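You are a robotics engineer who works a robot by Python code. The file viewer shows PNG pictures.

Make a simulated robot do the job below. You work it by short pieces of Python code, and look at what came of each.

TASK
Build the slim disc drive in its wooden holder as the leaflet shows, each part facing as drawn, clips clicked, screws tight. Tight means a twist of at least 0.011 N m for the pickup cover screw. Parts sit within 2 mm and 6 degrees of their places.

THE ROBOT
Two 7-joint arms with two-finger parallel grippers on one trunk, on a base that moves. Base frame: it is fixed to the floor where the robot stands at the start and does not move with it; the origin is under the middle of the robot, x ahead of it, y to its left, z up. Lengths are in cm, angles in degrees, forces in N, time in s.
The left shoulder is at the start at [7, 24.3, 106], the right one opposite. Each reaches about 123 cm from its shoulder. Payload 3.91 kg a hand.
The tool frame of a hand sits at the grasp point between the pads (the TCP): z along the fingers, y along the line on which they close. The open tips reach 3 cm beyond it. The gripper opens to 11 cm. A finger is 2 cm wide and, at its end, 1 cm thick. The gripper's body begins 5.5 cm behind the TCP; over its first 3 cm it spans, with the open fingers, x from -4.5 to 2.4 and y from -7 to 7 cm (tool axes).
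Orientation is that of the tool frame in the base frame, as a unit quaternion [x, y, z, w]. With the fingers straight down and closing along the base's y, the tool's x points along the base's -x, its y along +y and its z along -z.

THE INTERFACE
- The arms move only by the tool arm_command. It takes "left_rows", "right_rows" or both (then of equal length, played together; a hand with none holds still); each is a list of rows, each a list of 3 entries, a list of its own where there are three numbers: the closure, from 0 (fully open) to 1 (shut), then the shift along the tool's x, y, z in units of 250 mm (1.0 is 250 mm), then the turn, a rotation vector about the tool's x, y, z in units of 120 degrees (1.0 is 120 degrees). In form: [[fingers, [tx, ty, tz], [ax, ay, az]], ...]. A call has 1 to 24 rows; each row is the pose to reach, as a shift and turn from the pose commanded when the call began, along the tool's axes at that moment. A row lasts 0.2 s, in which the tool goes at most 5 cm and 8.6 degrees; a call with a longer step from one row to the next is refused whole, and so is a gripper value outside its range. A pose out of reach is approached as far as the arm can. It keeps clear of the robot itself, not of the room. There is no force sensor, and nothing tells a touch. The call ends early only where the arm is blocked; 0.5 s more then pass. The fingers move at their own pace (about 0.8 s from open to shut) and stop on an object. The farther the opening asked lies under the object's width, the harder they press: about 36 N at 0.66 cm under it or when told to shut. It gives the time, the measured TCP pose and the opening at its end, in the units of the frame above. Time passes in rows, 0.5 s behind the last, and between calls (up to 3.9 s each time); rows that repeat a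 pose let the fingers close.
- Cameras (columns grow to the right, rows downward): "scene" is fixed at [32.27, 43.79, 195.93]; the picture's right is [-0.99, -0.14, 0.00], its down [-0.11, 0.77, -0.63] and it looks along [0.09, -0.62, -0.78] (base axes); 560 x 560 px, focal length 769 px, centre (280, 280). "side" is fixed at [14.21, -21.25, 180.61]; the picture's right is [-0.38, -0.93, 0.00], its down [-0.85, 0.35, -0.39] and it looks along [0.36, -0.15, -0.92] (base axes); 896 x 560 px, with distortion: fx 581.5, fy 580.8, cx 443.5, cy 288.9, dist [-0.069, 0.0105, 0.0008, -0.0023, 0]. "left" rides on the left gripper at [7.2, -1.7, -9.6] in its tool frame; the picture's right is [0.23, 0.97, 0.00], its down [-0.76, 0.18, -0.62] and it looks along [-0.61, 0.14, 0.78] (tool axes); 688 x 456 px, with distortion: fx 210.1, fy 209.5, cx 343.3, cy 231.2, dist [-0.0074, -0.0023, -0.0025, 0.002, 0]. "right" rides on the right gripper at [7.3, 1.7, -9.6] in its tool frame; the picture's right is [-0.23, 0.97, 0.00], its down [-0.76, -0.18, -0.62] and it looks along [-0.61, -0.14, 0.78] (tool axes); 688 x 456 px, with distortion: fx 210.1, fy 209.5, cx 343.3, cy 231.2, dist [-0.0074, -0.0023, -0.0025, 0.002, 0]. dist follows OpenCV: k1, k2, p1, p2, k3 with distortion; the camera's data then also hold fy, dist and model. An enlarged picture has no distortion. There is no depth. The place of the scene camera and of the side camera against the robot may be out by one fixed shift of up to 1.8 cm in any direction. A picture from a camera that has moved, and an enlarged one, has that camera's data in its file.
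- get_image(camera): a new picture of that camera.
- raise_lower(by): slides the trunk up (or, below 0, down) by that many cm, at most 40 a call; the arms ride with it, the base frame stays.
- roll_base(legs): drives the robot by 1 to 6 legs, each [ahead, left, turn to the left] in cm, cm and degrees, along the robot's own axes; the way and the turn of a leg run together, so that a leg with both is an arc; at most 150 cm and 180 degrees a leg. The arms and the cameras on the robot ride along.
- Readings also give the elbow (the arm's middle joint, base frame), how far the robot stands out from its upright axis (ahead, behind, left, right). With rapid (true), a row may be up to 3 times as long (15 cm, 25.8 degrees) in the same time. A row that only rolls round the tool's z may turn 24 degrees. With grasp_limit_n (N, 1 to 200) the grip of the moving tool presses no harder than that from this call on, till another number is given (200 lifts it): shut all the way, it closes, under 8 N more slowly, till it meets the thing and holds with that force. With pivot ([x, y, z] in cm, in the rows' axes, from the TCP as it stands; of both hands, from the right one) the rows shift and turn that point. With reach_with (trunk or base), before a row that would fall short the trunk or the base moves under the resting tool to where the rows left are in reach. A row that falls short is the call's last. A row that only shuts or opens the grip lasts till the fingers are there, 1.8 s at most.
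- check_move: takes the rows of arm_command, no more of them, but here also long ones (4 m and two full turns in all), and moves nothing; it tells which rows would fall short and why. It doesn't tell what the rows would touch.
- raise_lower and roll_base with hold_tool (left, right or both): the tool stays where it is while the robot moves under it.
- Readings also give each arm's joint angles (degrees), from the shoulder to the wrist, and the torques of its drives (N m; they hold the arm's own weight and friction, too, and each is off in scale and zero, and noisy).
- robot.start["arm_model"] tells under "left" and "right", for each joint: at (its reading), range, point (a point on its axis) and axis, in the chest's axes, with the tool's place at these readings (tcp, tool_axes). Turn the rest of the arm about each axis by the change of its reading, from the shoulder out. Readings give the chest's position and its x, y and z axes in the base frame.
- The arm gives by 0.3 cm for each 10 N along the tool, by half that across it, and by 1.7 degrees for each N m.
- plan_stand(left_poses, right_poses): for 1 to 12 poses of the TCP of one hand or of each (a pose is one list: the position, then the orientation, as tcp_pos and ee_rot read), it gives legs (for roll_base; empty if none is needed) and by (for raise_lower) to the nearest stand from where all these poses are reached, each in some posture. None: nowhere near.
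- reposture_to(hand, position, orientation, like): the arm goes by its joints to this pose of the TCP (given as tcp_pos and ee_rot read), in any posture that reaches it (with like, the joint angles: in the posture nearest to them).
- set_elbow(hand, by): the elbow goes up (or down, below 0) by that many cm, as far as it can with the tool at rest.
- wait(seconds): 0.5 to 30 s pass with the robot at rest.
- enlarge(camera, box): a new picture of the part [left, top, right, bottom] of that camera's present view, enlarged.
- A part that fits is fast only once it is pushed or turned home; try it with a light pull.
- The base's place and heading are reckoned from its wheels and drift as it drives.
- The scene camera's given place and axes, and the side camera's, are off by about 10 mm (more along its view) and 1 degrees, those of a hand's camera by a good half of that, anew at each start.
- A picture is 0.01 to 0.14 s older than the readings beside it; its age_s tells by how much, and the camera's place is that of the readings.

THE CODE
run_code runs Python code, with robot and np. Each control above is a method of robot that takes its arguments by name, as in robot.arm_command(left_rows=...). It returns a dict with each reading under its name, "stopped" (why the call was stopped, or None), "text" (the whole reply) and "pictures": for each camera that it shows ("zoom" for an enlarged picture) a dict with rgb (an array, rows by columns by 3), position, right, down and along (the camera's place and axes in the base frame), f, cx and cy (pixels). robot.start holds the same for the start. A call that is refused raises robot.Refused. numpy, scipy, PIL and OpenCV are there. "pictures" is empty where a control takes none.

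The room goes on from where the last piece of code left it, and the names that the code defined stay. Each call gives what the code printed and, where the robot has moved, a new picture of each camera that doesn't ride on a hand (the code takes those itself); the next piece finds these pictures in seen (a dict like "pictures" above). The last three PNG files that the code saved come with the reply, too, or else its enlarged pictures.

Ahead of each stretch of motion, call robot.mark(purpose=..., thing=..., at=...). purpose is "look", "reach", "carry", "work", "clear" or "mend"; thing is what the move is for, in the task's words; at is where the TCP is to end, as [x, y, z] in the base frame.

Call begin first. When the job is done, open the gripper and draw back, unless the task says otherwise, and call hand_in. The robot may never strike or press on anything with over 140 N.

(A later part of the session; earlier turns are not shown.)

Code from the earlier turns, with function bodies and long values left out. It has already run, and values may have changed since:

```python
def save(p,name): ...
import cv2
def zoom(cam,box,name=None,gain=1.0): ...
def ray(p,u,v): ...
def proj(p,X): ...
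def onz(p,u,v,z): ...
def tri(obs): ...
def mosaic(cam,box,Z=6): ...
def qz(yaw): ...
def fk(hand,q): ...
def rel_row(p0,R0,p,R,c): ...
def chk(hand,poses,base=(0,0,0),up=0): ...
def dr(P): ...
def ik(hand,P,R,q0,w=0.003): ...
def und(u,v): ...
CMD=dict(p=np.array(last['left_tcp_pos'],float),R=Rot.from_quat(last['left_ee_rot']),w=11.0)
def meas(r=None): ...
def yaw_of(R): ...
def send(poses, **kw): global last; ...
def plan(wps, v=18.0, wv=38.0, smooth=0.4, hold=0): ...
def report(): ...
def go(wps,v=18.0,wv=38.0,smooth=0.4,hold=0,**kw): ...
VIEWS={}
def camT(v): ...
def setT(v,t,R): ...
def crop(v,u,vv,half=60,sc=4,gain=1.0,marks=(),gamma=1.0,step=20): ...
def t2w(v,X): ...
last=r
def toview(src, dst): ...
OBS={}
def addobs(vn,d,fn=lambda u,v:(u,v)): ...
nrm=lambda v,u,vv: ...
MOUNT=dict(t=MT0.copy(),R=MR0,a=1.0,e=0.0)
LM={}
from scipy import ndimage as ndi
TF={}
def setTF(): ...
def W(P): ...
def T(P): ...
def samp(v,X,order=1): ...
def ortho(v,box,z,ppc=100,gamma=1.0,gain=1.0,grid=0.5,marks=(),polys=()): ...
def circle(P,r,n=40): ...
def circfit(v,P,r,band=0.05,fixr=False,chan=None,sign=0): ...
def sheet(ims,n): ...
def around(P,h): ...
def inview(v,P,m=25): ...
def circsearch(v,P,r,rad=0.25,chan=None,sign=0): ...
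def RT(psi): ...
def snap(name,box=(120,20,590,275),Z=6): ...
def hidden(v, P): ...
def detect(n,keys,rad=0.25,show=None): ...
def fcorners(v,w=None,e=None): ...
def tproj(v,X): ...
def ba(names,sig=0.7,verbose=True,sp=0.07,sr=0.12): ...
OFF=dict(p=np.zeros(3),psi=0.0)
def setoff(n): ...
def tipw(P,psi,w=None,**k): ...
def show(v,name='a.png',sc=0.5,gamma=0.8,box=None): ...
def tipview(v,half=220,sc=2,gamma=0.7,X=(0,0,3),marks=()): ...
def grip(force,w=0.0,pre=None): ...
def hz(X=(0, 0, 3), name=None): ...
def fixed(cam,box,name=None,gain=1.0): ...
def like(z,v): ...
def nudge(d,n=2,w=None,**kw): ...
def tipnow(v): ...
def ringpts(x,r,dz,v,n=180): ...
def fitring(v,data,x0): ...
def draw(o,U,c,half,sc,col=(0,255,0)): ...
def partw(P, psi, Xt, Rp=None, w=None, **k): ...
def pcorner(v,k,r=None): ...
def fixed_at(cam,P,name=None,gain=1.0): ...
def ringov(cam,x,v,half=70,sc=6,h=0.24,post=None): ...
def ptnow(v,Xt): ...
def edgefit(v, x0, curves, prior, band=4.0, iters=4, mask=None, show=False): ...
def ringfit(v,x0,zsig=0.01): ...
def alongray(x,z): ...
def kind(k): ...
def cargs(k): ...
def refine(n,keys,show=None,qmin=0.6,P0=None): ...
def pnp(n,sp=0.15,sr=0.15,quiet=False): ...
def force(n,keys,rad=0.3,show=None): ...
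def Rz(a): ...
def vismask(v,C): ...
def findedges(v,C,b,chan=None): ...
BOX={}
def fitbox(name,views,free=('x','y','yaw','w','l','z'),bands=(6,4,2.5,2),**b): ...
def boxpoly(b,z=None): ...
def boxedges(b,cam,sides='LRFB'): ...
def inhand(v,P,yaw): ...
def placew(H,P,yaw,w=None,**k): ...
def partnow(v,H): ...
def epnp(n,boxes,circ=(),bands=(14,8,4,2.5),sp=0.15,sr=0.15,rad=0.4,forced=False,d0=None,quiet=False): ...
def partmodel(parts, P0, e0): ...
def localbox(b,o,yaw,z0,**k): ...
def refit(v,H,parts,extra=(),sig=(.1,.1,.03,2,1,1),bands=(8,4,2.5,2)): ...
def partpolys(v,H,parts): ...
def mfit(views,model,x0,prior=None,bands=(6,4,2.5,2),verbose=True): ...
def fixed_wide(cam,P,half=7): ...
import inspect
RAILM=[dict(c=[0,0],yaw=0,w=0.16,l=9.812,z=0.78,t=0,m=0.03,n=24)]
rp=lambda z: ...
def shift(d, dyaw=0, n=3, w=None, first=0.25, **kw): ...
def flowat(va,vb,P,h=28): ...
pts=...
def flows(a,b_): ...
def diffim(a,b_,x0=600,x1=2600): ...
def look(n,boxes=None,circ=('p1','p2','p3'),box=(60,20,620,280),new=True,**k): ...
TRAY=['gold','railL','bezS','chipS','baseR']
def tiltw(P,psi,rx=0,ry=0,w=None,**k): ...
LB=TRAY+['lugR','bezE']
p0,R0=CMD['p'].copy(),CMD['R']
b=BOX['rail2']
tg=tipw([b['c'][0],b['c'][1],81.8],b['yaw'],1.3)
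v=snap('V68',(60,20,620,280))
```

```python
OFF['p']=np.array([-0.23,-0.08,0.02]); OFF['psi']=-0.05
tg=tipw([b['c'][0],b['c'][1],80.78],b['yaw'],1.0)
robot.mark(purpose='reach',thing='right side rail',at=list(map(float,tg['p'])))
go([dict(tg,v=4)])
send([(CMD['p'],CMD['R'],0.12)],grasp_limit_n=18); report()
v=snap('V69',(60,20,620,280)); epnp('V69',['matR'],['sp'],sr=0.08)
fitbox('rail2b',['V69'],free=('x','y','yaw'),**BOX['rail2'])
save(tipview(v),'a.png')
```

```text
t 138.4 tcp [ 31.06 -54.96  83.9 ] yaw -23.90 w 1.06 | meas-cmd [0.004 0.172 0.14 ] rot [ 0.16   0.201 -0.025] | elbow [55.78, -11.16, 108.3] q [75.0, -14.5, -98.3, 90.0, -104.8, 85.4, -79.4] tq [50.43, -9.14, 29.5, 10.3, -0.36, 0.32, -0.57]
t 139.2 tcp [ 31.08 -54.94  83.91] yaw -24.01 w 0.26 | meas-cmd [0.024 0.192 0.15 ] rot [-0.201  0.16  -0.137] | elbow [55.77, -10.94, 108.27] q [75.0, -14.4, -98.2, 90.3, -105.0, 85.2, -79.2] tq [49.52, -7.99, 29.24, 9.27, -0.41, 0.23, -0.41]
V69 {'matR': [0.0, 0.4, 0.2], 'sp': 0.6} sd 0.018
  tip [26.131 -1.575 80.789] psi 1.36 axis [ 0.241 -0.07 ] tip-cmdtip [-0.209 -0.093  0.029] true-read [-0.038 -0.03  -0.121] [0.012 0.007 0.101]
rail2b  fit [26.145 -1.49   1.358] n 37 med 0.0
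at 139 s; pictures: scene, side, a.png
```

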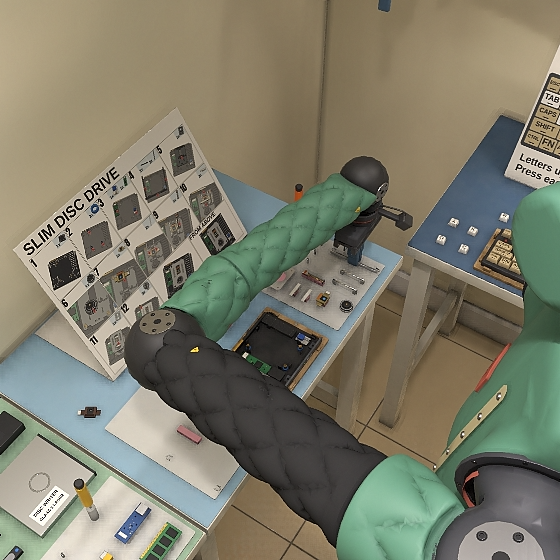

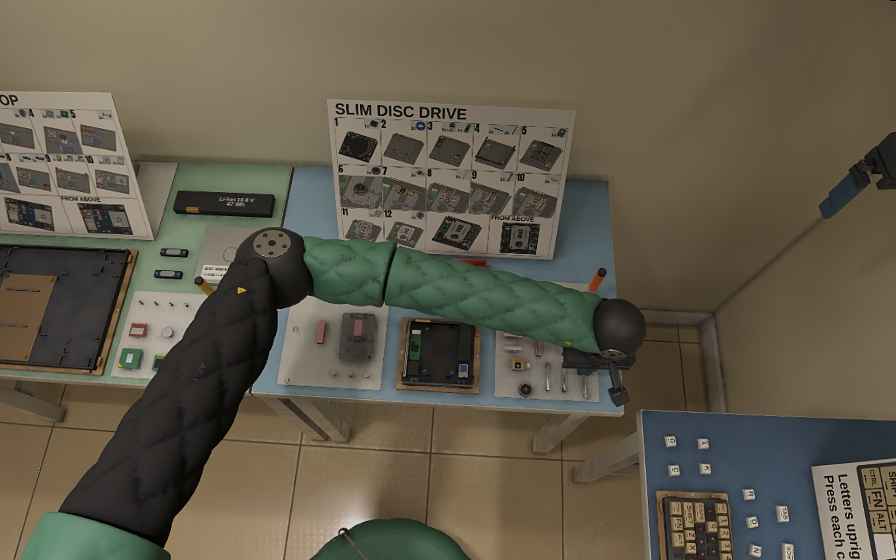

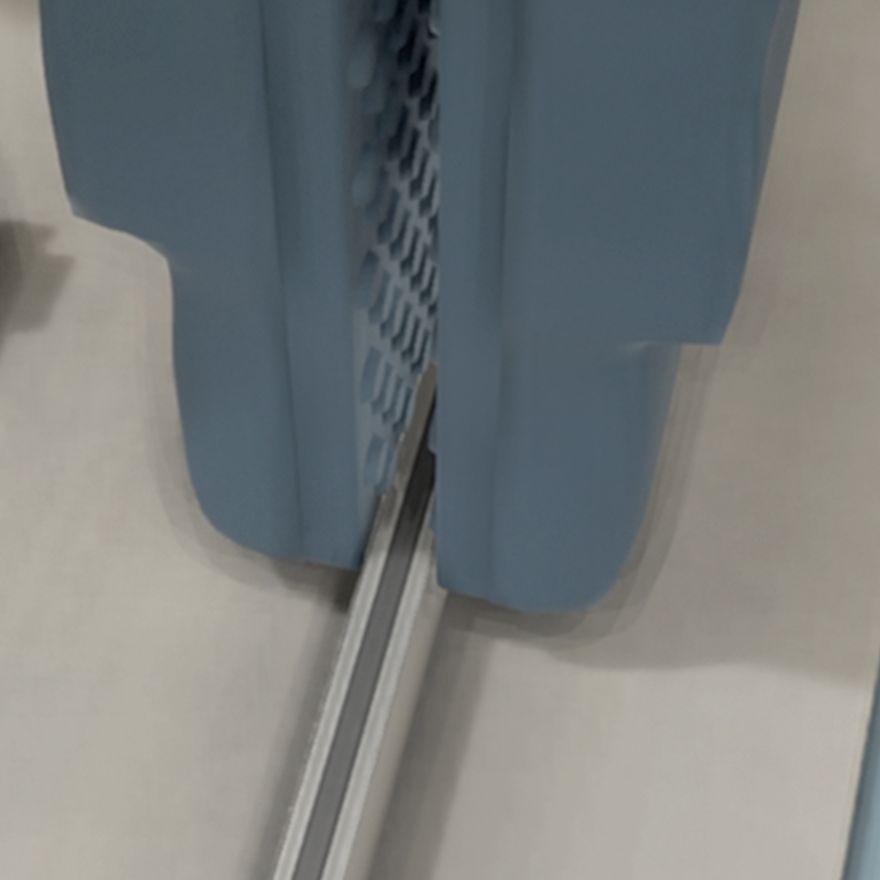

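```python
bb=BOX['rail2b']; HR=inhand(v,[bb['c'][0],bb['c'][1],bb['z']-0.78],bb['yaw']); print(HR[0],HR[1].as_euler('zyx',degrees=True))
OFF['p']=np.array([-0.17,-0.08,0.04]); OFF['psi']=0.1
Rseat=np.array([5.95,0.40,80.895])
tg=placew(HR,Rseat+[0,0,0.55],0)
robot.mark(purpose='carry',thing='right side rail to its seat',at=list(map(float,tg['p'])))
go([dict(p=CMD['p']+[0,0,2.6],v=8),placew(HR,Rseat+[0.6,0,2.0],0,v=16),dict(tg,v=4)])
TRAY=['gold','railL','bezS','chipS','lugR','lever2']
v=look('V70',sr=0.08); HR2=refit(v,HR,RAILM); print(partnow(v,HR),partnow(v,HR2))
P,e=partnow(v,HR2); rp=lambda z:boxpoly(dict(c=P[:2],yaw=e[0],w=0.4,l=10.4,z=P[2]+z))
seat=dict(c=[5.95,0.4],yaw=0,w=0.4,l=10.4,z=81.2)
save(sheet([ortho(v,(5,-5.6,7,-3),81.2,300,0.55,polys=[boxpoly(seat)]),ortho(v,(5,-5.6,7,-3),81.2,300,0.55,polys=[rp(0),rp(0.76)])],2),'a.png')
```

```text
[-0.085 -0.013  3.517] [ 89.997   0.075 179.76 ]
t 142.0 tcp [ 41.38 -37.53  85.05] yaw -25.29 w 0.31 | meas-cmd [-0.022  0.095  0.128] rot [0.036 0.215 0.076] | elbow [65.3, 6.94, 109.98] q [77.6, 6.9, -98.6, 110.2, -105.4, 84.5, -82.0] tq [52.74, -4.88, 28.69, 9.03, -0.43, 0.36, -0.46]
V70 {'gold': [0.2, 0.7], 'railL': [0.4, 0.2, 0.3, 0.4], 'bezS': [1.5, 0.7], 'chipS': [0.8, 0.9, 0.3, 0.2], 'lugR': [0.0, 1.4, None], 'lever2': [0.5, 0.1, 0.5], 'p1': 0.6, 'p2': 0.3, 'p3': 0.8} sd 0.016
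  tip [ 5.98   0.363 81.948] psi -0.13 axis [ 0.27  -0.094] tip-cmdtip [-0.124 -0.032  0.026] true-read [-0.049  0.029 -0.102] [-0.056 -0.186 -0.114]
  fit [-0.003  0.002 -0.002  0.092 -0.078  0.119] n 45 med 0.0
(array([ 5.996,  0.448, 81.431]), array([-0.138, -0.03 , -0.018])) (array([ 5.994,  0.45 , 81.429]), array([-0.046, -0.108,  0.101]))
at 142 s; pictures: scene, side, a.png
```

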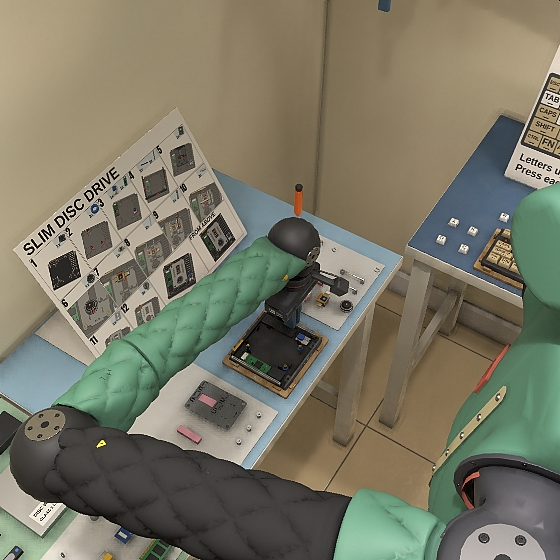

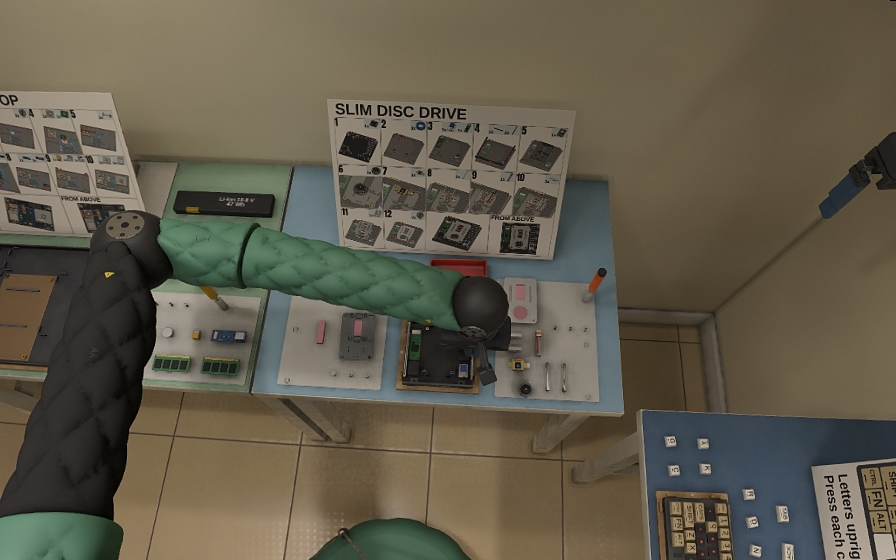

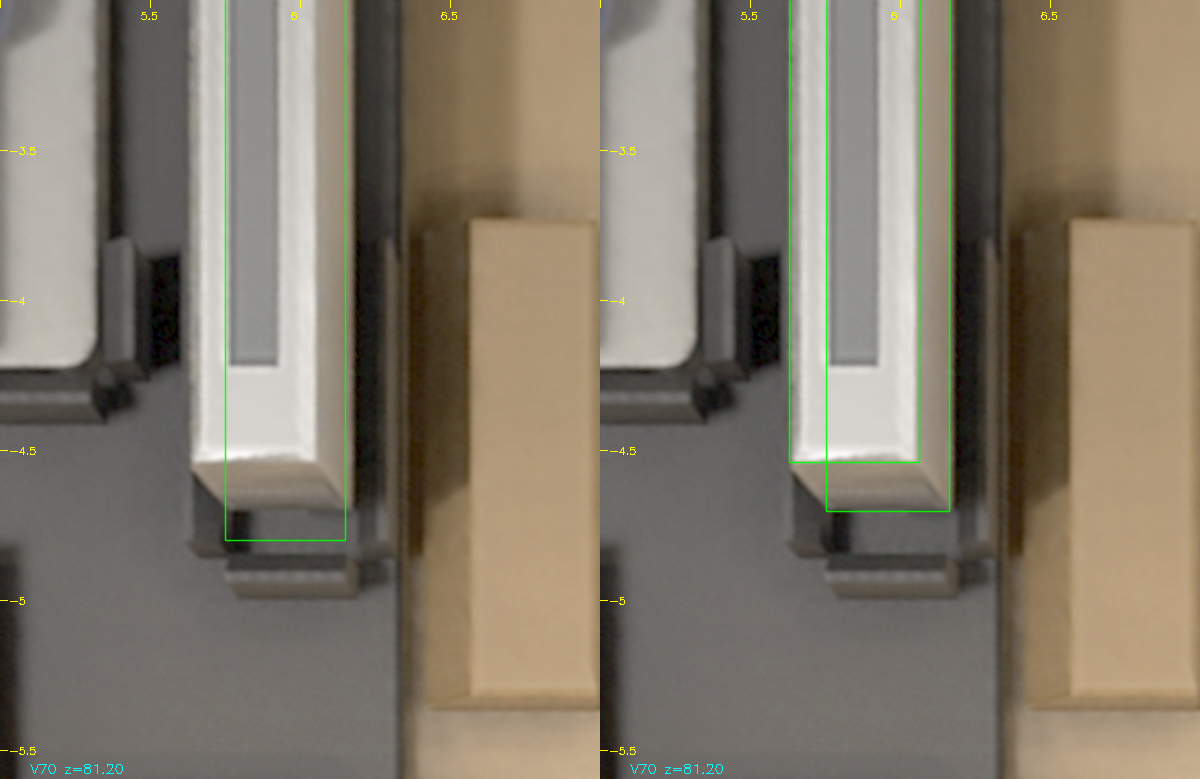

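```python
robot.mark(purpose='carry',thing='right side rail into its seat',at=list(map(float,CMD['p']-[0,0,0.34])))
shift([-0.04,-0.045,-0.36],0.05,4)
v=look('V71',sr=0.08); HR3=refit(v,HR2,RAILM); print(partnow(v,HR2),partnow(v,HR3))
save(sheet([ortho(v,(5,-5.6,7,-3),81.2,300,0.55,polys=[boxpoly(seat)])],1),'a.png')
```

```text
t 142.9 tcp [ 41.47 -37.37  84.56] yaw -25.29 w 0.31 | meas-cmd [ 0.092  0.2   -0.002] rot [0.036 0.215 0.026] | elbow [64.93, 6.83, 109.58] q [77.4, 6.9, -98.8, 110.1, -105.8, 84.3, -82.0] tq [53.92, -2.77, 27.27, 9.9, -0.4, 0.15, -0.4]
V71 {'railL': [0.3, 0.2, 0.4], 'bezS': [0.7, 0.4], 'chipS': [0.8, 0.8, 0.2, 0.2], 'lugR': [None, 1.6, None], 'lever2': [0.3, 0.0, 1.0], 'p1': 0.4, 'p2': 0.1, 'p3': 0.4} sd 0.012
  tip [ 5.951  0.302 81.522] psi -0.07 axis [ 0.262 -0.14 ] tip-cmdtip [-0.113 -0.049 -0.04 ] true-read [ 0.105 -0.043 -0.038] [-0.029 -0.147 -0.051]
  fit [-0.001  0.005 -0.002  0.001 -0.079  0.114] n 44 med 0.0
(array([ 5.964,  0.388, 81.003]), array([ 0.017, -0.101,  0.055])) (array([ 5.963,  0.393, 81.001]), array([ 0.018, -0.18 ,  0.169]))
at 143 s; pictures: scene, side, a.png
```

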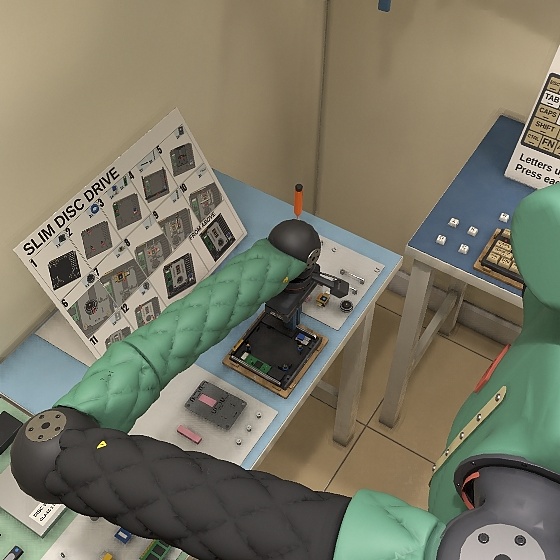

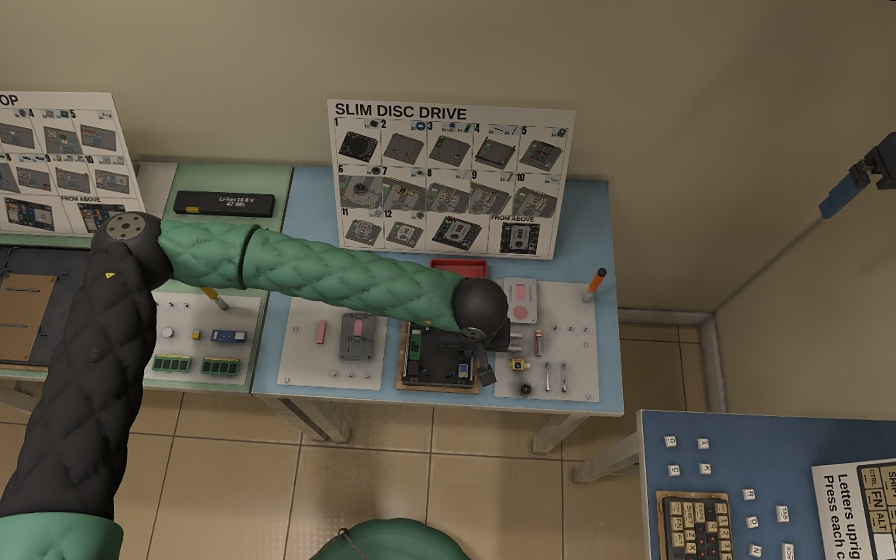

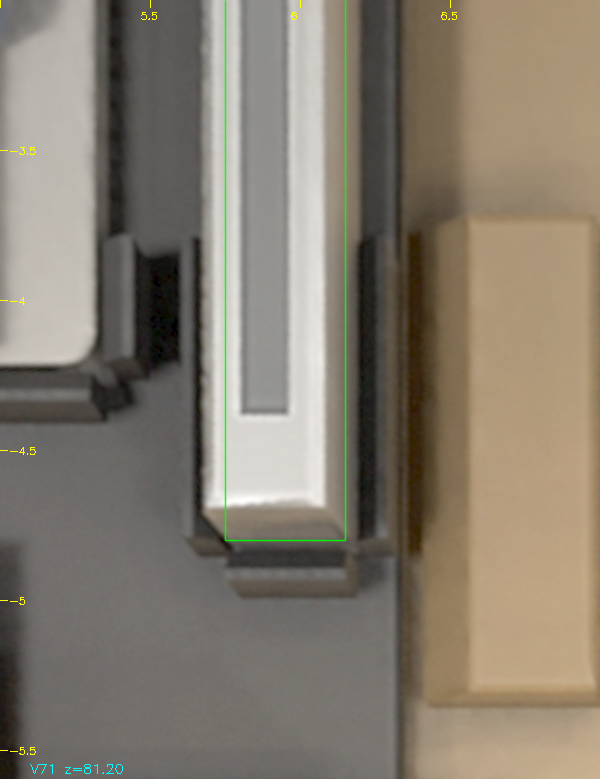

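```python
OFF['p']=np.array([-0.13,-0.05,0.02]); OFF['psi']=0.05
p0,R0=CMD['p'].copy(),CMD['R']
robot.mark(purpose='work',thing='press the right side rail home',at=list(map(float,tipw([6.15,0.4,81.675],0)['p'])))
send([(p0+[0,0,0.0],R0,0.9),(p0+[0,0,0.03],R0,0.9)])
a=tipw([6.15,0.4,82.15],0)['p']; R1=tipw([0,0,0],0)['R']
send([(p0+[0,0,0.45],R0,0.9),(a,R1,0.3),(a,R1,0.05)]+[(a-[0,0,z],R1,0.05) for z in(0.3,0.7,1.08,1.22,1.22)]); report()
v=look('V72',sr=0.08)
# finger's front corner low, over the rail's front end
th=20; corner=np.array([5.95,-4.72,81.27]); ctr=corner+np.array([0,np.cos(np.radians(th)),np.sin(np.radians(th))])
tg=tiltw(ctr+[0,0,0.55],0,th,0,0.8)
robot.mark(purpose='reach',thing='right side rail, for a light pull',at=list(map(float,tg['p'])))
go([tipw([6.1,0.4,82.4],0,0.3,v=6),tiltw(ctr+[0,0.3,1.0],0,th,0,0.8,v=8),dict(tg,v=3)],smooth=0.3)
v=look('V73',['gold','railL','bezS','chipS','lugR','bezE'],sr=0.08)
fitbox('railR',['V73'],c=[5.95,0.4],yaw=0,w=0.16,l=9.812,z=81.675,t=0,m=0.03,n=24,free=('x','y','yaw'))
print(ctr); save(tipview(v,260,2,0.6),'a.png')
```

```text
t 146.7 tcp [ 41.33 -37.75  84.73] yaw -25.54 w 0.02 | meas-cmd [-0.037  0.067  0.82 ] rot [-0.025 -0.112 -0.219] | elbow [64.93, 6.47, 109.88] q [77.5, 6.5, -98.9, 109.6, -105.7, 84.5, -82.1] tq [46.04, -2.16, 14.72, 6.28, -0.3, 0.21, -0.35]
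V72 {'gold': [0.1], 'railL': [0.5, 0.2, 0.3], 'bezS': [1.6, 0.7], 'chipS': [0.8, 0.7, 0.3, 0.1], 'lugR': [0.0, 1.6, None], 'lever2': [0.3, 0.1, 0.4], 'p1': 0.6, 'p2': 0.2, 'p3': 0.6} sd 0.014
  tip [ 6.181  0.419 81.617] psi -0.18 axis [-0.044  0.128] tip-cmdtip [-0.099 -0.031  0.707] true-read [-0.052  0.025 -0.113] [ 0.011 -0.023  0.093]
t 148.5 tcp [ 36.84 -35.31  85.02] yaw -25.45 w 0.81 | meas-cmd [0.095 0.102 0.059] rot [ 0.065  0.153 -0.126] | elbow [64.66, 3.5, 112.02] q [80.4, 3.5, -105.7, 120.7, -125.5, 89.1, -65.5] tq [49.78, -3.87, 26.18, 9.54, -0.47, 0.65, -0.33]
V73 {'gold': [0.1, 0.4, 0.5], 'railL': [0.9, 1.2, 0.8, 0.1], 'bezS': [0.2, 0.5], 'chipS': [None, None, 0.5, 0.4], 'lugR': [0.5, 0.2, 0.7], 'bezE': [1.7], 'p1': 0.4, 'p3': 0.4} sd 0.018
  tip [ 6.056 -3.881 82.324] psi -0.19 axis [ 0.027 19.19 ] tip-cmdtip [-0.024 -0.151  0.182] true-read [ 0.108 -0.171  0.131] [ 0.158  0.221 -0.016]
railR  fit [ 6.003  0.387 -0.132] n 34 med 0.0
[ 5.95  -3.78  81.612]
at 149 s; pictures: scene, side, a.png
```

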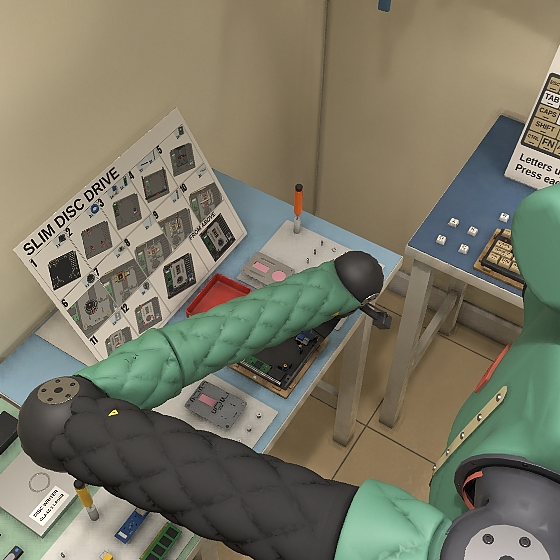

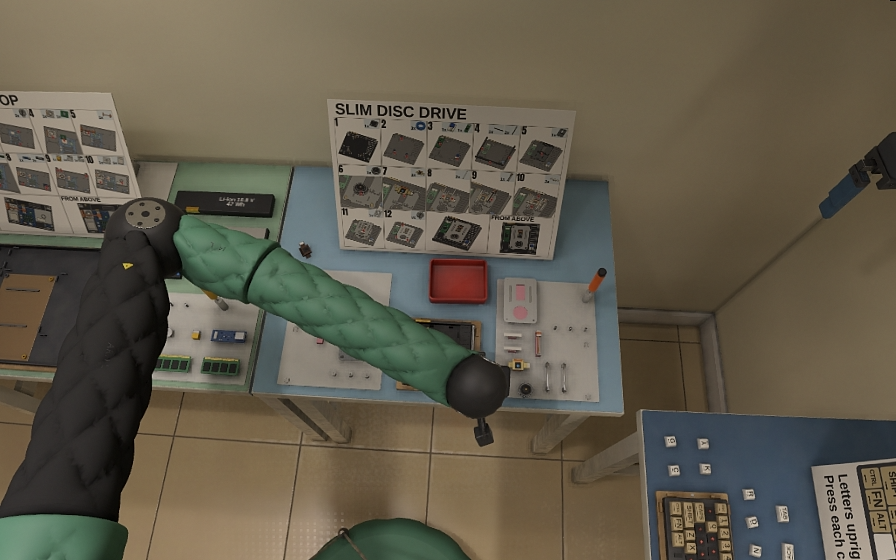

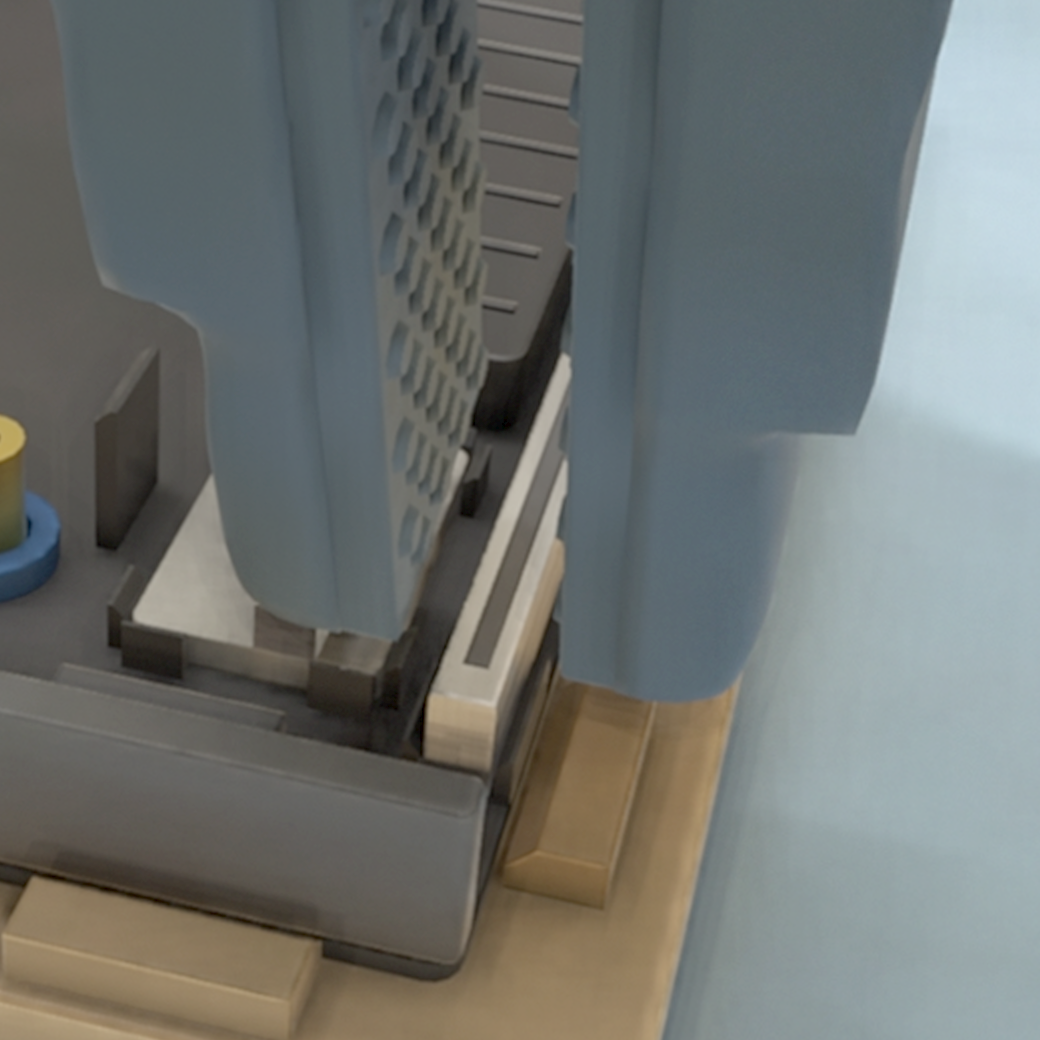

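```python
BOX['railR'].update(c=[5.95,0.4],yaw=0)
fitbox('railL',['V53','V59','V63','V70','V71','V72'],free=('x','y','yaw','z'),bands=(3,2,2))
v=look('V73',['gold','railL','railR','chipS','lugR','lugL'],new=False,sr=0.05)
show(v,'a.png',0.5)
save(ortho(v,(-7,-7,7,7),81.5,80,0.6,polys=[boxpoly(BOX[k]) for k in('railL','railR','lugR','lugL','bezS','gold')]+[circle(T(LM[k]),0.26) for k in('p1','p2','p3')]),'b.png')
```

```text
railL  fit [-5.954  0.4   -0.109 81.682] n 393 med 0.01
V73 {'gold': [0.2, 0.3, 0.6], 'railL': [1.4, 1.5, 0.8, 0.2], 'railR': [1.5, 1.2, 0.2], 'chipS': [None, None, 0.2, 0.2], 'lugR': [0.7, 0.5, 0.2], 'lugL': [0.6, 0.8, 0.0], 'p1': 1.0, 'p3': 1.4} sd 0.016
  tip [ 6.023 -3.839 82.295] psi -0.16 axis [ 0.067 19.303] tip-cmdtip [-0.057 -0.109  0.153] true-read [ 0.074 -0.135  0.099] [0.057 0.136 0.015]
at 149 s; pictures: a.png, b.png
```

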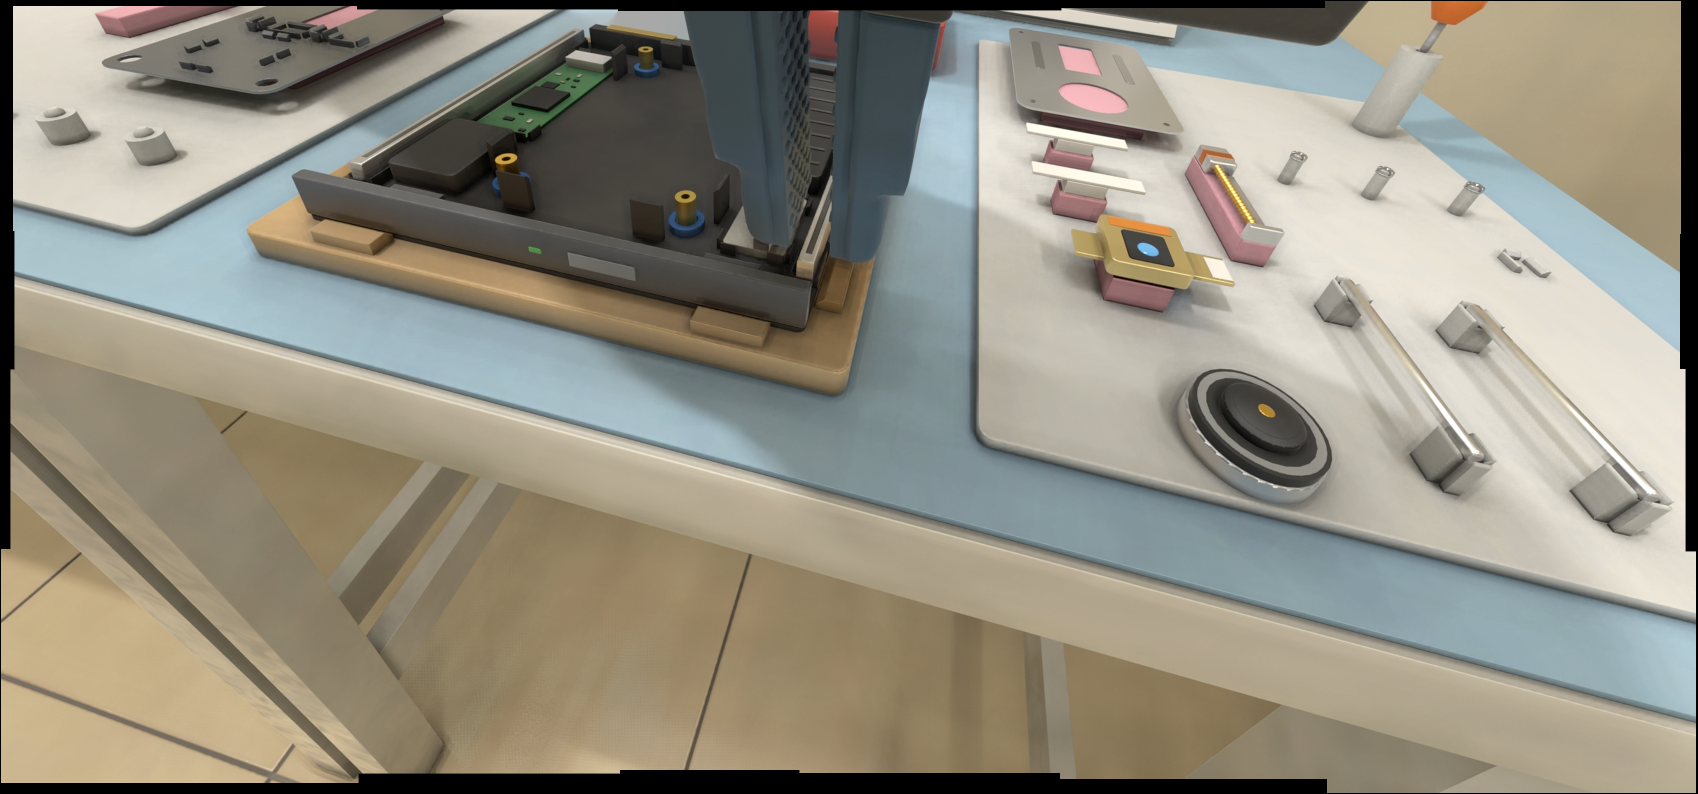

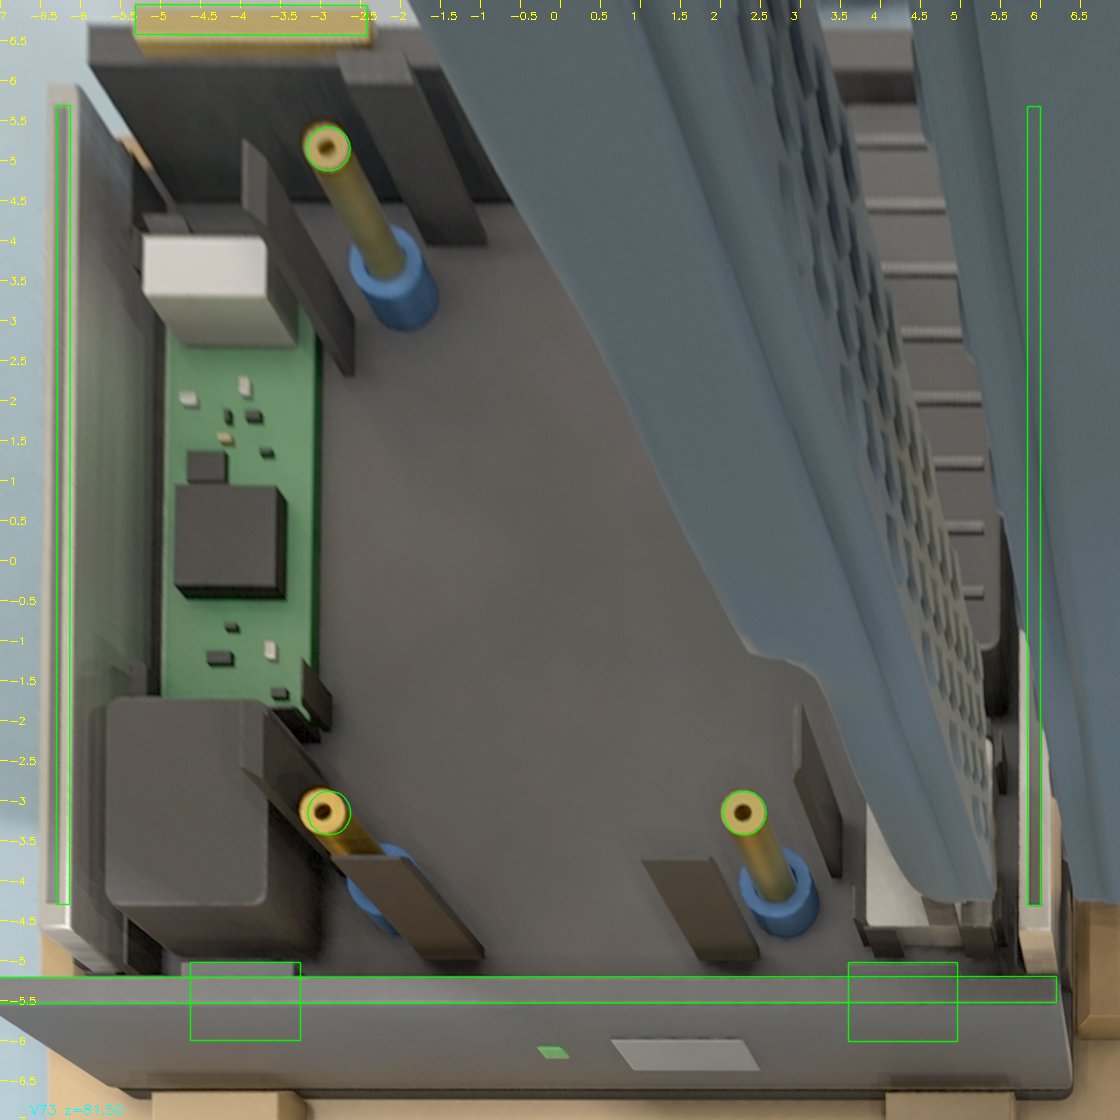

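```python
v=VIEWS['V73']
for key in [k for k in OBS if k[0]=='V73']: OBS.pop(key)
def cen(v,P,r=0.45):
    o=ortho(v,(P[0]-r,P[1]-r,P[0]+r,P[1]+r),P[2],300,1,grid=0); return o
ims=[cen(v,T(LM[k]),0.6) for k in('p1','p2','p3')]
# centre of the dark hole
for k,o in zip(('p1','p2','p3'),ims):
    g=cv2.GaussianBlur(o[...,0].astype(np.float32),(0,0),2); m=np.zeros_like(g,bool); m[120:240,120:240]=True
    lo=g[m].min(); th_=lo+0.45*(np.percentile(g[m],90)-lo); lab,_=ndi.label(g<th_); j,i=np.unravel_index(np.where(m,g,1e9).argmin(),g.shape)
    cy,cx=ndi.center_of_mass(lab==lab[j,i]); P=T(LM[k])+[cx/300-0.6,0.6-cy/300,0]; OBS[('V73',k)]=proj(v,W(P)); print(k,P)
pnp('V73')
save(sheet(ims,3),'a.png')
fitbox('railR2',['V73'],free=('x','y'),**BOX['railR']); fitbox('railL2',['V73'],free=('x','y'),**BOX['railL'])
```

```text
p1 [-2.502  4.399 81.864]
p2 [-2.574 -3.589 81.865]
p3 [ 2.485 -3.601 81.864]
V73 pnp {'p1': 0.3, 'p2': 0.2, 'p3': 0.0} true-read [ 0.036 -0.012 -0.018] [0.167 0.019 0.163]
  tip [ 5.982 -3.7   82.183] psi -0.01 axis [ -0.007  19.599 -53.844] tip-cmdtip [-0.098  0.03   0.041]
railR2  fit [5.948 0.409] n 34 med 0.0
railL2  fit [-5.824  0.283] n 67 med 0.44
at 149 s; pictures: a.png
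```

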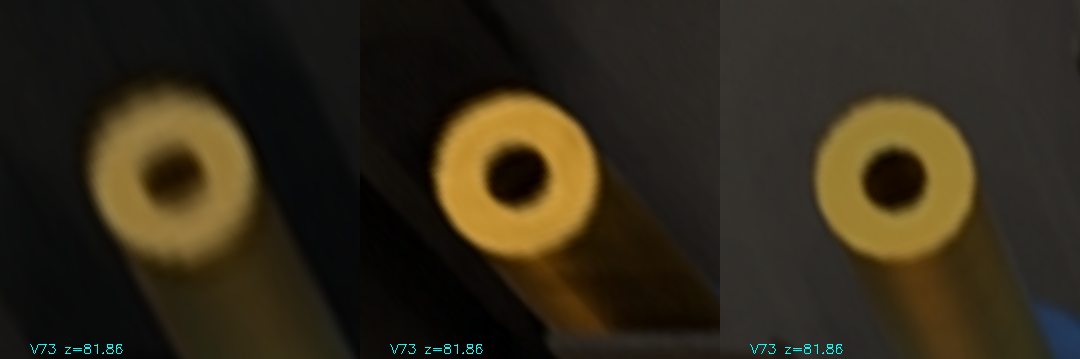

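```python
def holec(v,P,h=0.6,win=0.22):
    ppc=250; o=ortho(v,(P[0]-h,P[1]-h,P[0]+h,P[1]+h),P[2],ppc,1,grid=0); g=cv2.GaussianBlur(o[...,0].astype(np.float32),(0,0),2)
    # bright ring round a dark hole
    k=np.zeros((121,121),np.float32); yy,xx=np.mgrid[-60:61,-60:61]; r=np.hypot(xx,yy)/ppc
    k[(r>0.13)&(r<0.23)]=1; k/=k.sum(); k2=(r<0.08).astype(np.float32); k-=k2/k2.sum()
    s=cv2.filter2D(g,-1,k); c=g.shape[0]//2; n=int(win*ppc*1.4); ss=s[c-n:c+n,c-n:c+n]; j,i=np.unravel_index(ss.argmax(),ss.shape); j+=c-n; i+=c-n
    pa=g[j-60:j+61,i-60:i+61]; hi=np.median(pa[(r>0.14)&(r<0.22)]); lo=np.median(pa[r<0.05])
    if hi-lo<25: return None
    wgt=np.clip((hi*0.75+lo*0.25-pa)/(0.5*(hi-lo)),0,1)*(r<0.16); cy,cx=ndi.center_of_mass(wgt)
    return np.array([P[0]+(i-60+cx)/ppc-h,P[1]+h-(j-60+cy)/ppc,P[2]])
def lookp(n,boxes=None,new=True,box=(60,20,620,280),ks=('p1','p2','p3'),sr=0.1):
    v=snap(n,box) if new else VIEWS[n]
    p=0.5*(v['tcp']+v['cmd'][0]+TF['R'].apply(OFF['p'])); setT(v,p+v['R'].apply(MOUNT['t']),v['R']*MOUNT['R']); v['tp'],v['tR']=p,v['R']
    for key in [k for k in OBS if k[0]==n]: OBS.pop(key)
    for k in ks:
        P=T(LM[k])
        if inview(v,P,30) and vismask(v,np.array([LM[k]]))[0]:
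            Q=holec(v,P)
            if Q is not None: OBS[(n,k)]=proj(v,W(Q))
    got=[k for (m,k) in OBS if m==n]
    if len(got)>=3 and not boxes: pnp(n,sr=sr); return v
    if len(got)>=2: pnp(n,quiet=True,sr=sr)
    keep={k:OBS[(n,k)] for (m,k) in OBS if m==n}
    d=np.r_[v['tp']-v['tcp'],np.degrees((v['tR']*v['R'].inv()).as_rotvec())]
    epnp2(n,boxes or TRAY,keep,d,(4,2.5,2) if len(got)>=2 else (10,6,4,2.5),sr=sr); return v
src=inspect.getsource(epnp).replace("def epnp(n,boxes,circ=(),bands=(14,8,4,2.5),sp=0.15,sr=0.15,rad=0.4,forced=False,d0=None,quiet=False):","def epnp2(n,boxes,keep,d0,bands,sp=0.15,sr=0.15,quiet=False,circ=()):").replace("    if circ:\n","    OBS.update({(n,k):u for k,u in keep.items()})\n    if circ:\n")
exec(src)
robot.mark(purpose='work',thing='light pull on the right side rail',at=list(map(float,CMD['p']-[0,0,0.5])))
shift([-0.025,-0.06,-0.57],0,3)
send([(CMD['p'],CMD['R'],0.12)],grasp_limit_n=15); report()
v=lookp('V74')
if 0.2<last['left_width']<0.48:
    nudge([0,0,0.24],2)
    v=lookp('V75')
    flows('V74','V75'); save(diffim('V74','V75'),'a.png')
    save(sheet([tipview(VIEWS[n],200,2,0.6) for n in('V74','V75')],2),'b.png')
```

```text
t 149.3 tcp [ 36.8  -35.34  84.45] yaw -25.45 w 0.81 | meas-cmd [0.098 0.024 0.059] rot [ 0.065  0.153 -0.126] | elbow [64.72, 3.91, 112.01] q [80.1, 3.5, -106.1, 120.5, -125.9, 88.8, -65.5] tq [48.24, -2.86, 27.02, 9.05, -0.65, 0.57, -0.43]
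t 150.1 tcp [ 36.8  -35.28  84.61] yaw -25.56 w 0.27 | meas-cmd [0.098 0.084 0.219] rot [ 0.109  0.259 -0.241] | elbow [64.72, 3.91, 112.01] q [80.2, 3.4, -106.0, 120.4, -125.7, 88.9, -65.6] tq [50.38, -4.53, 26.33, 9.84, -0.53, 0.5, -0.36]
V74 pnp {'p1': 0.2, 'p2': 0.2, 'p3': 0.1} true-read [-0.01  -0.031 -0.092] [0.068 0.003 0.007]
  tip [ 5.932 -3.779 81.695] psi -0.28 axis [  0.105  19.397 -53.917] tip-cmdtip [-0.123  0.012  0.123]
t 151.0 tcp [ 36.61 -35.24  84.68] yaw -25.44 w 0.32 | meas-cmd [-0.092  0.124  0.049] rot [ 0.2    0.239 -0.111] | elbow [64.57, 3.38, 112.0] q [80.3, 3.5, -105.9, 120.5, -125.5, 89.0, -65.6] tq [49.39, -3.67, 27.2, 7.81, -0.53, 0.53, -0.42]
V75 pnp {'p1': 0.1, 'p2': 0.1, 'p3': 0.1} true-read [-0.07   0.155 -0.035] [ 0.    -0.008 -0.042]
  tip [ 5.911 -3.786 81.821] psi -0.20 axis [  0.002  19.315 -53.946] tip-cmdtip [-0.144  0.005  0.009]
V74 V75 {'p1': [-2.5, -5.9], 'p2': [-4.3, -8.6], 'p3': [-2.3, -8.3], 'lug': [1.5, -8.0], 'pcb': [-2.9, -6.1], 'wl': [-4.5, -7.8], 'cleatFR': [-2.9, -7.8], 'rail': [-6.3, -9.0], 'lugL': [-5.9, -9.1], 'peg': [-1.3, -7.1], 'chip': [-3.3, -6.9], 'pcbF': [-3.9, -7.4], 'guide': [-3.8, -7.4], 'plateF': [-1.4, -7.9]}
at 151 s; pictures: scene, side, a.png, b.png
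```

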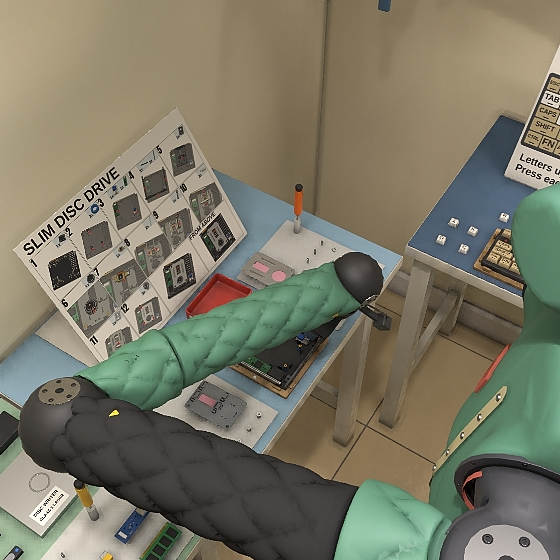

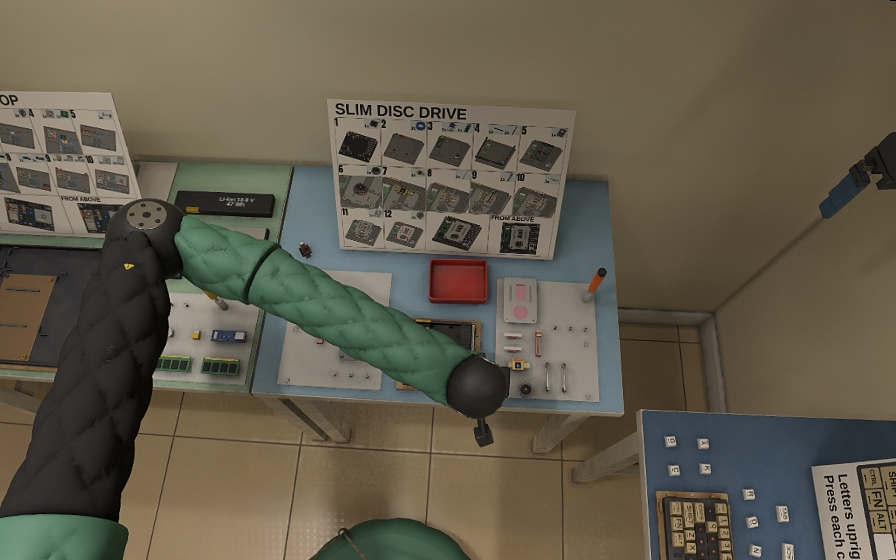

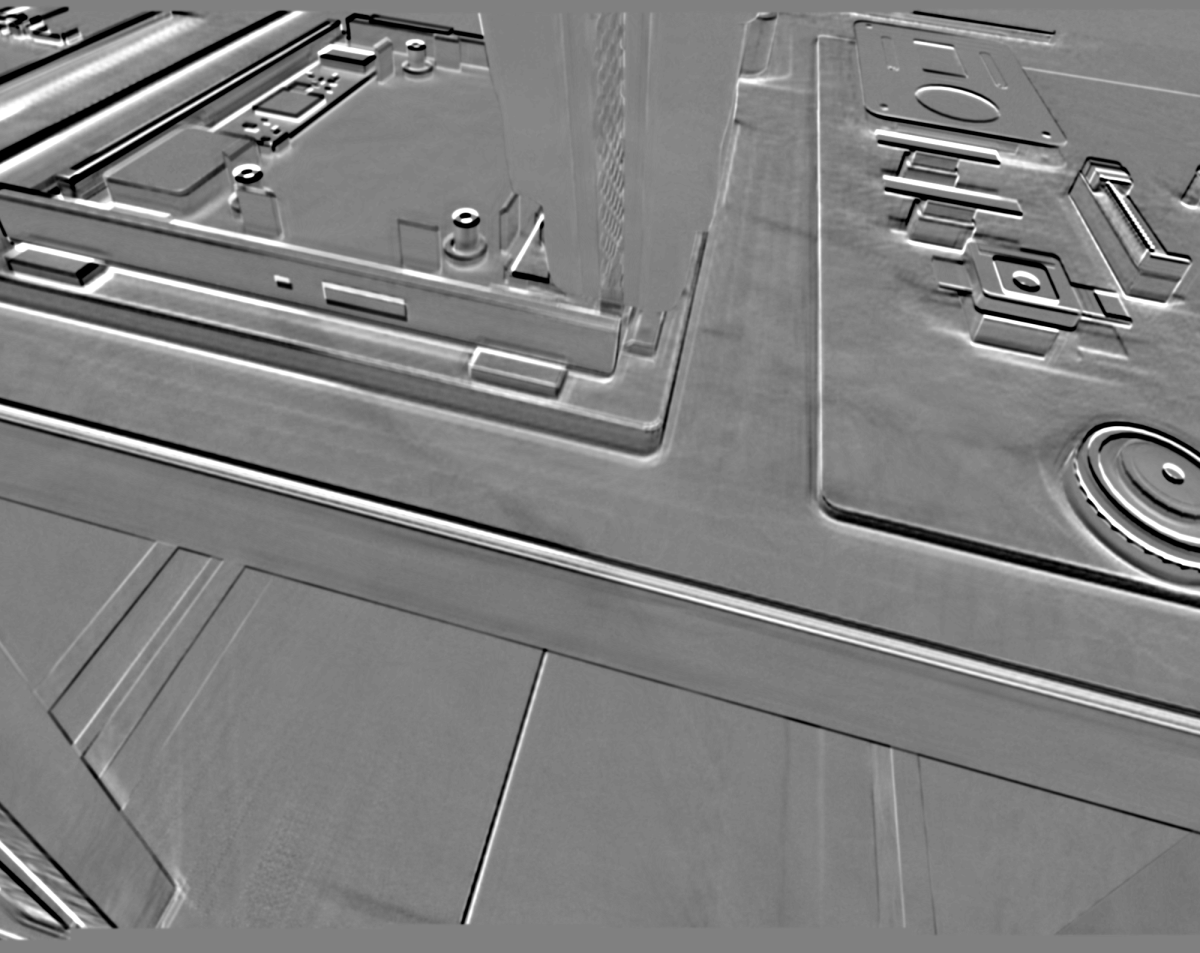

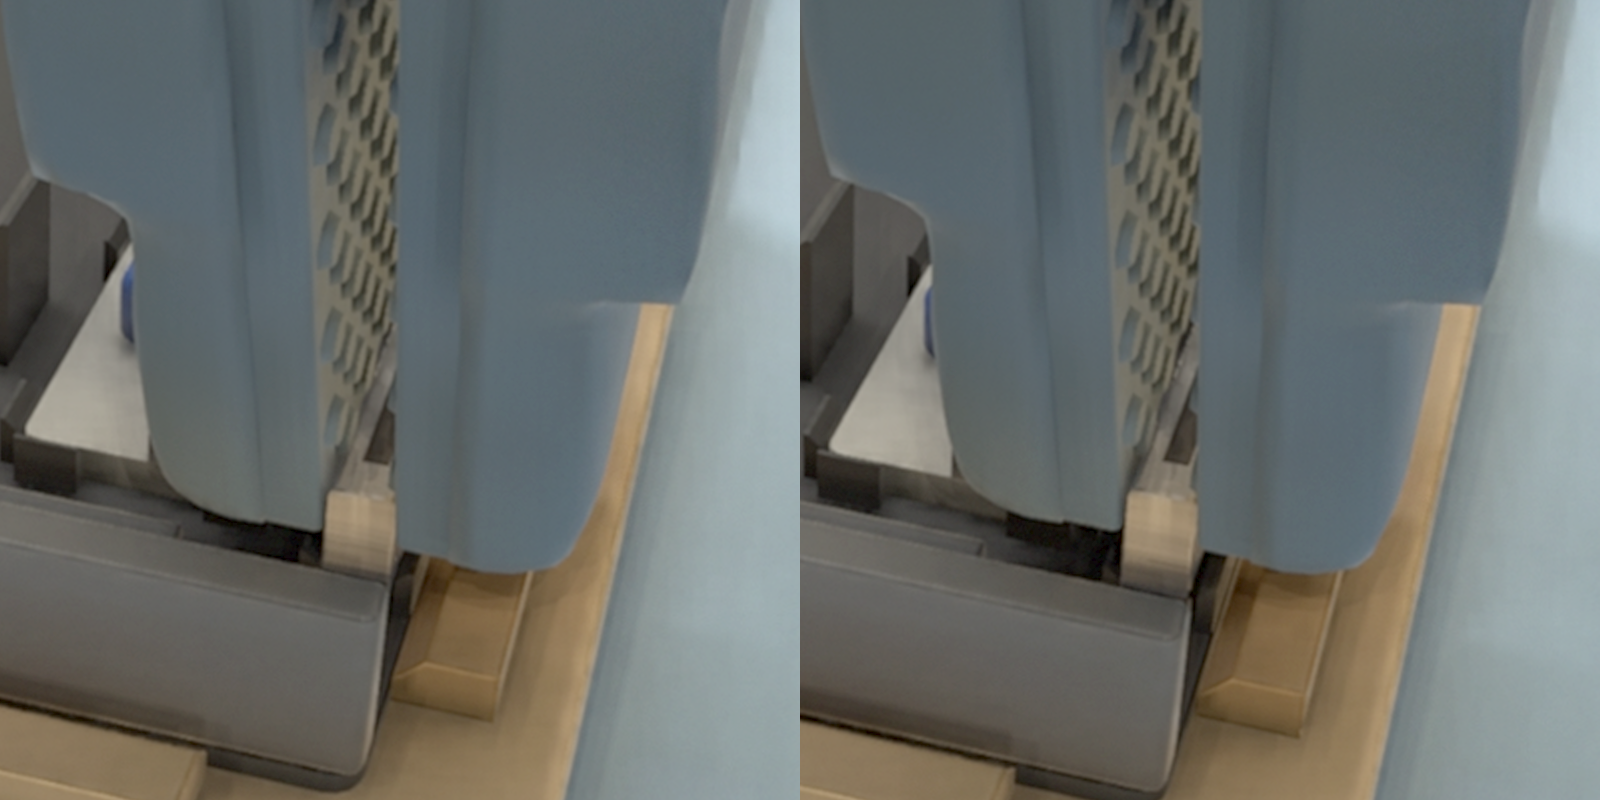

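```python
robot.mark(purpose='work',thing='lift the right side rail clear and set it in again',at=list(map(float,CMD['p'])))
nudge([0.02,0,0.55],3)
v=lookp('V76')
FC=fixed_wide('scene',[4,1,81.5])
save(sheet([tipview(VIEWS[n],200,2,0.6) for n in('V75','V76')],2),'b.png'); save(FC,'a.png')
```

```text
t 151.7 tcp [ 36.8  -35.29  85.27] yaw -25.44 w 0.32 | meas-cmd [0.107 0.092 0.089] rot [ 0.224  0.349 -0.116] | elbow [64.48, 4.04, 112.29] q [80.6, 3.5, -105.5, 120.8, -124.9, 89.2, -65.6] tq [50.25, -3.42, 26.23, 8.85, -0.59, 0.51, -0.39]
V76 pnp {'p1': 0.2, 'p2': 0.1, 'p3': 0.1} true-read [-0.011 -0.016  0.006] [ 0.06   0.013 -0.031]
  tip [ 5.934 -3.766 82.451] psi -0.20 axis [  0.004  19.268 -53.963] tip-cmdtip [-0.141  0.024  0.089]
at 152 s; pictures: scene, side, b.png, a.png
```

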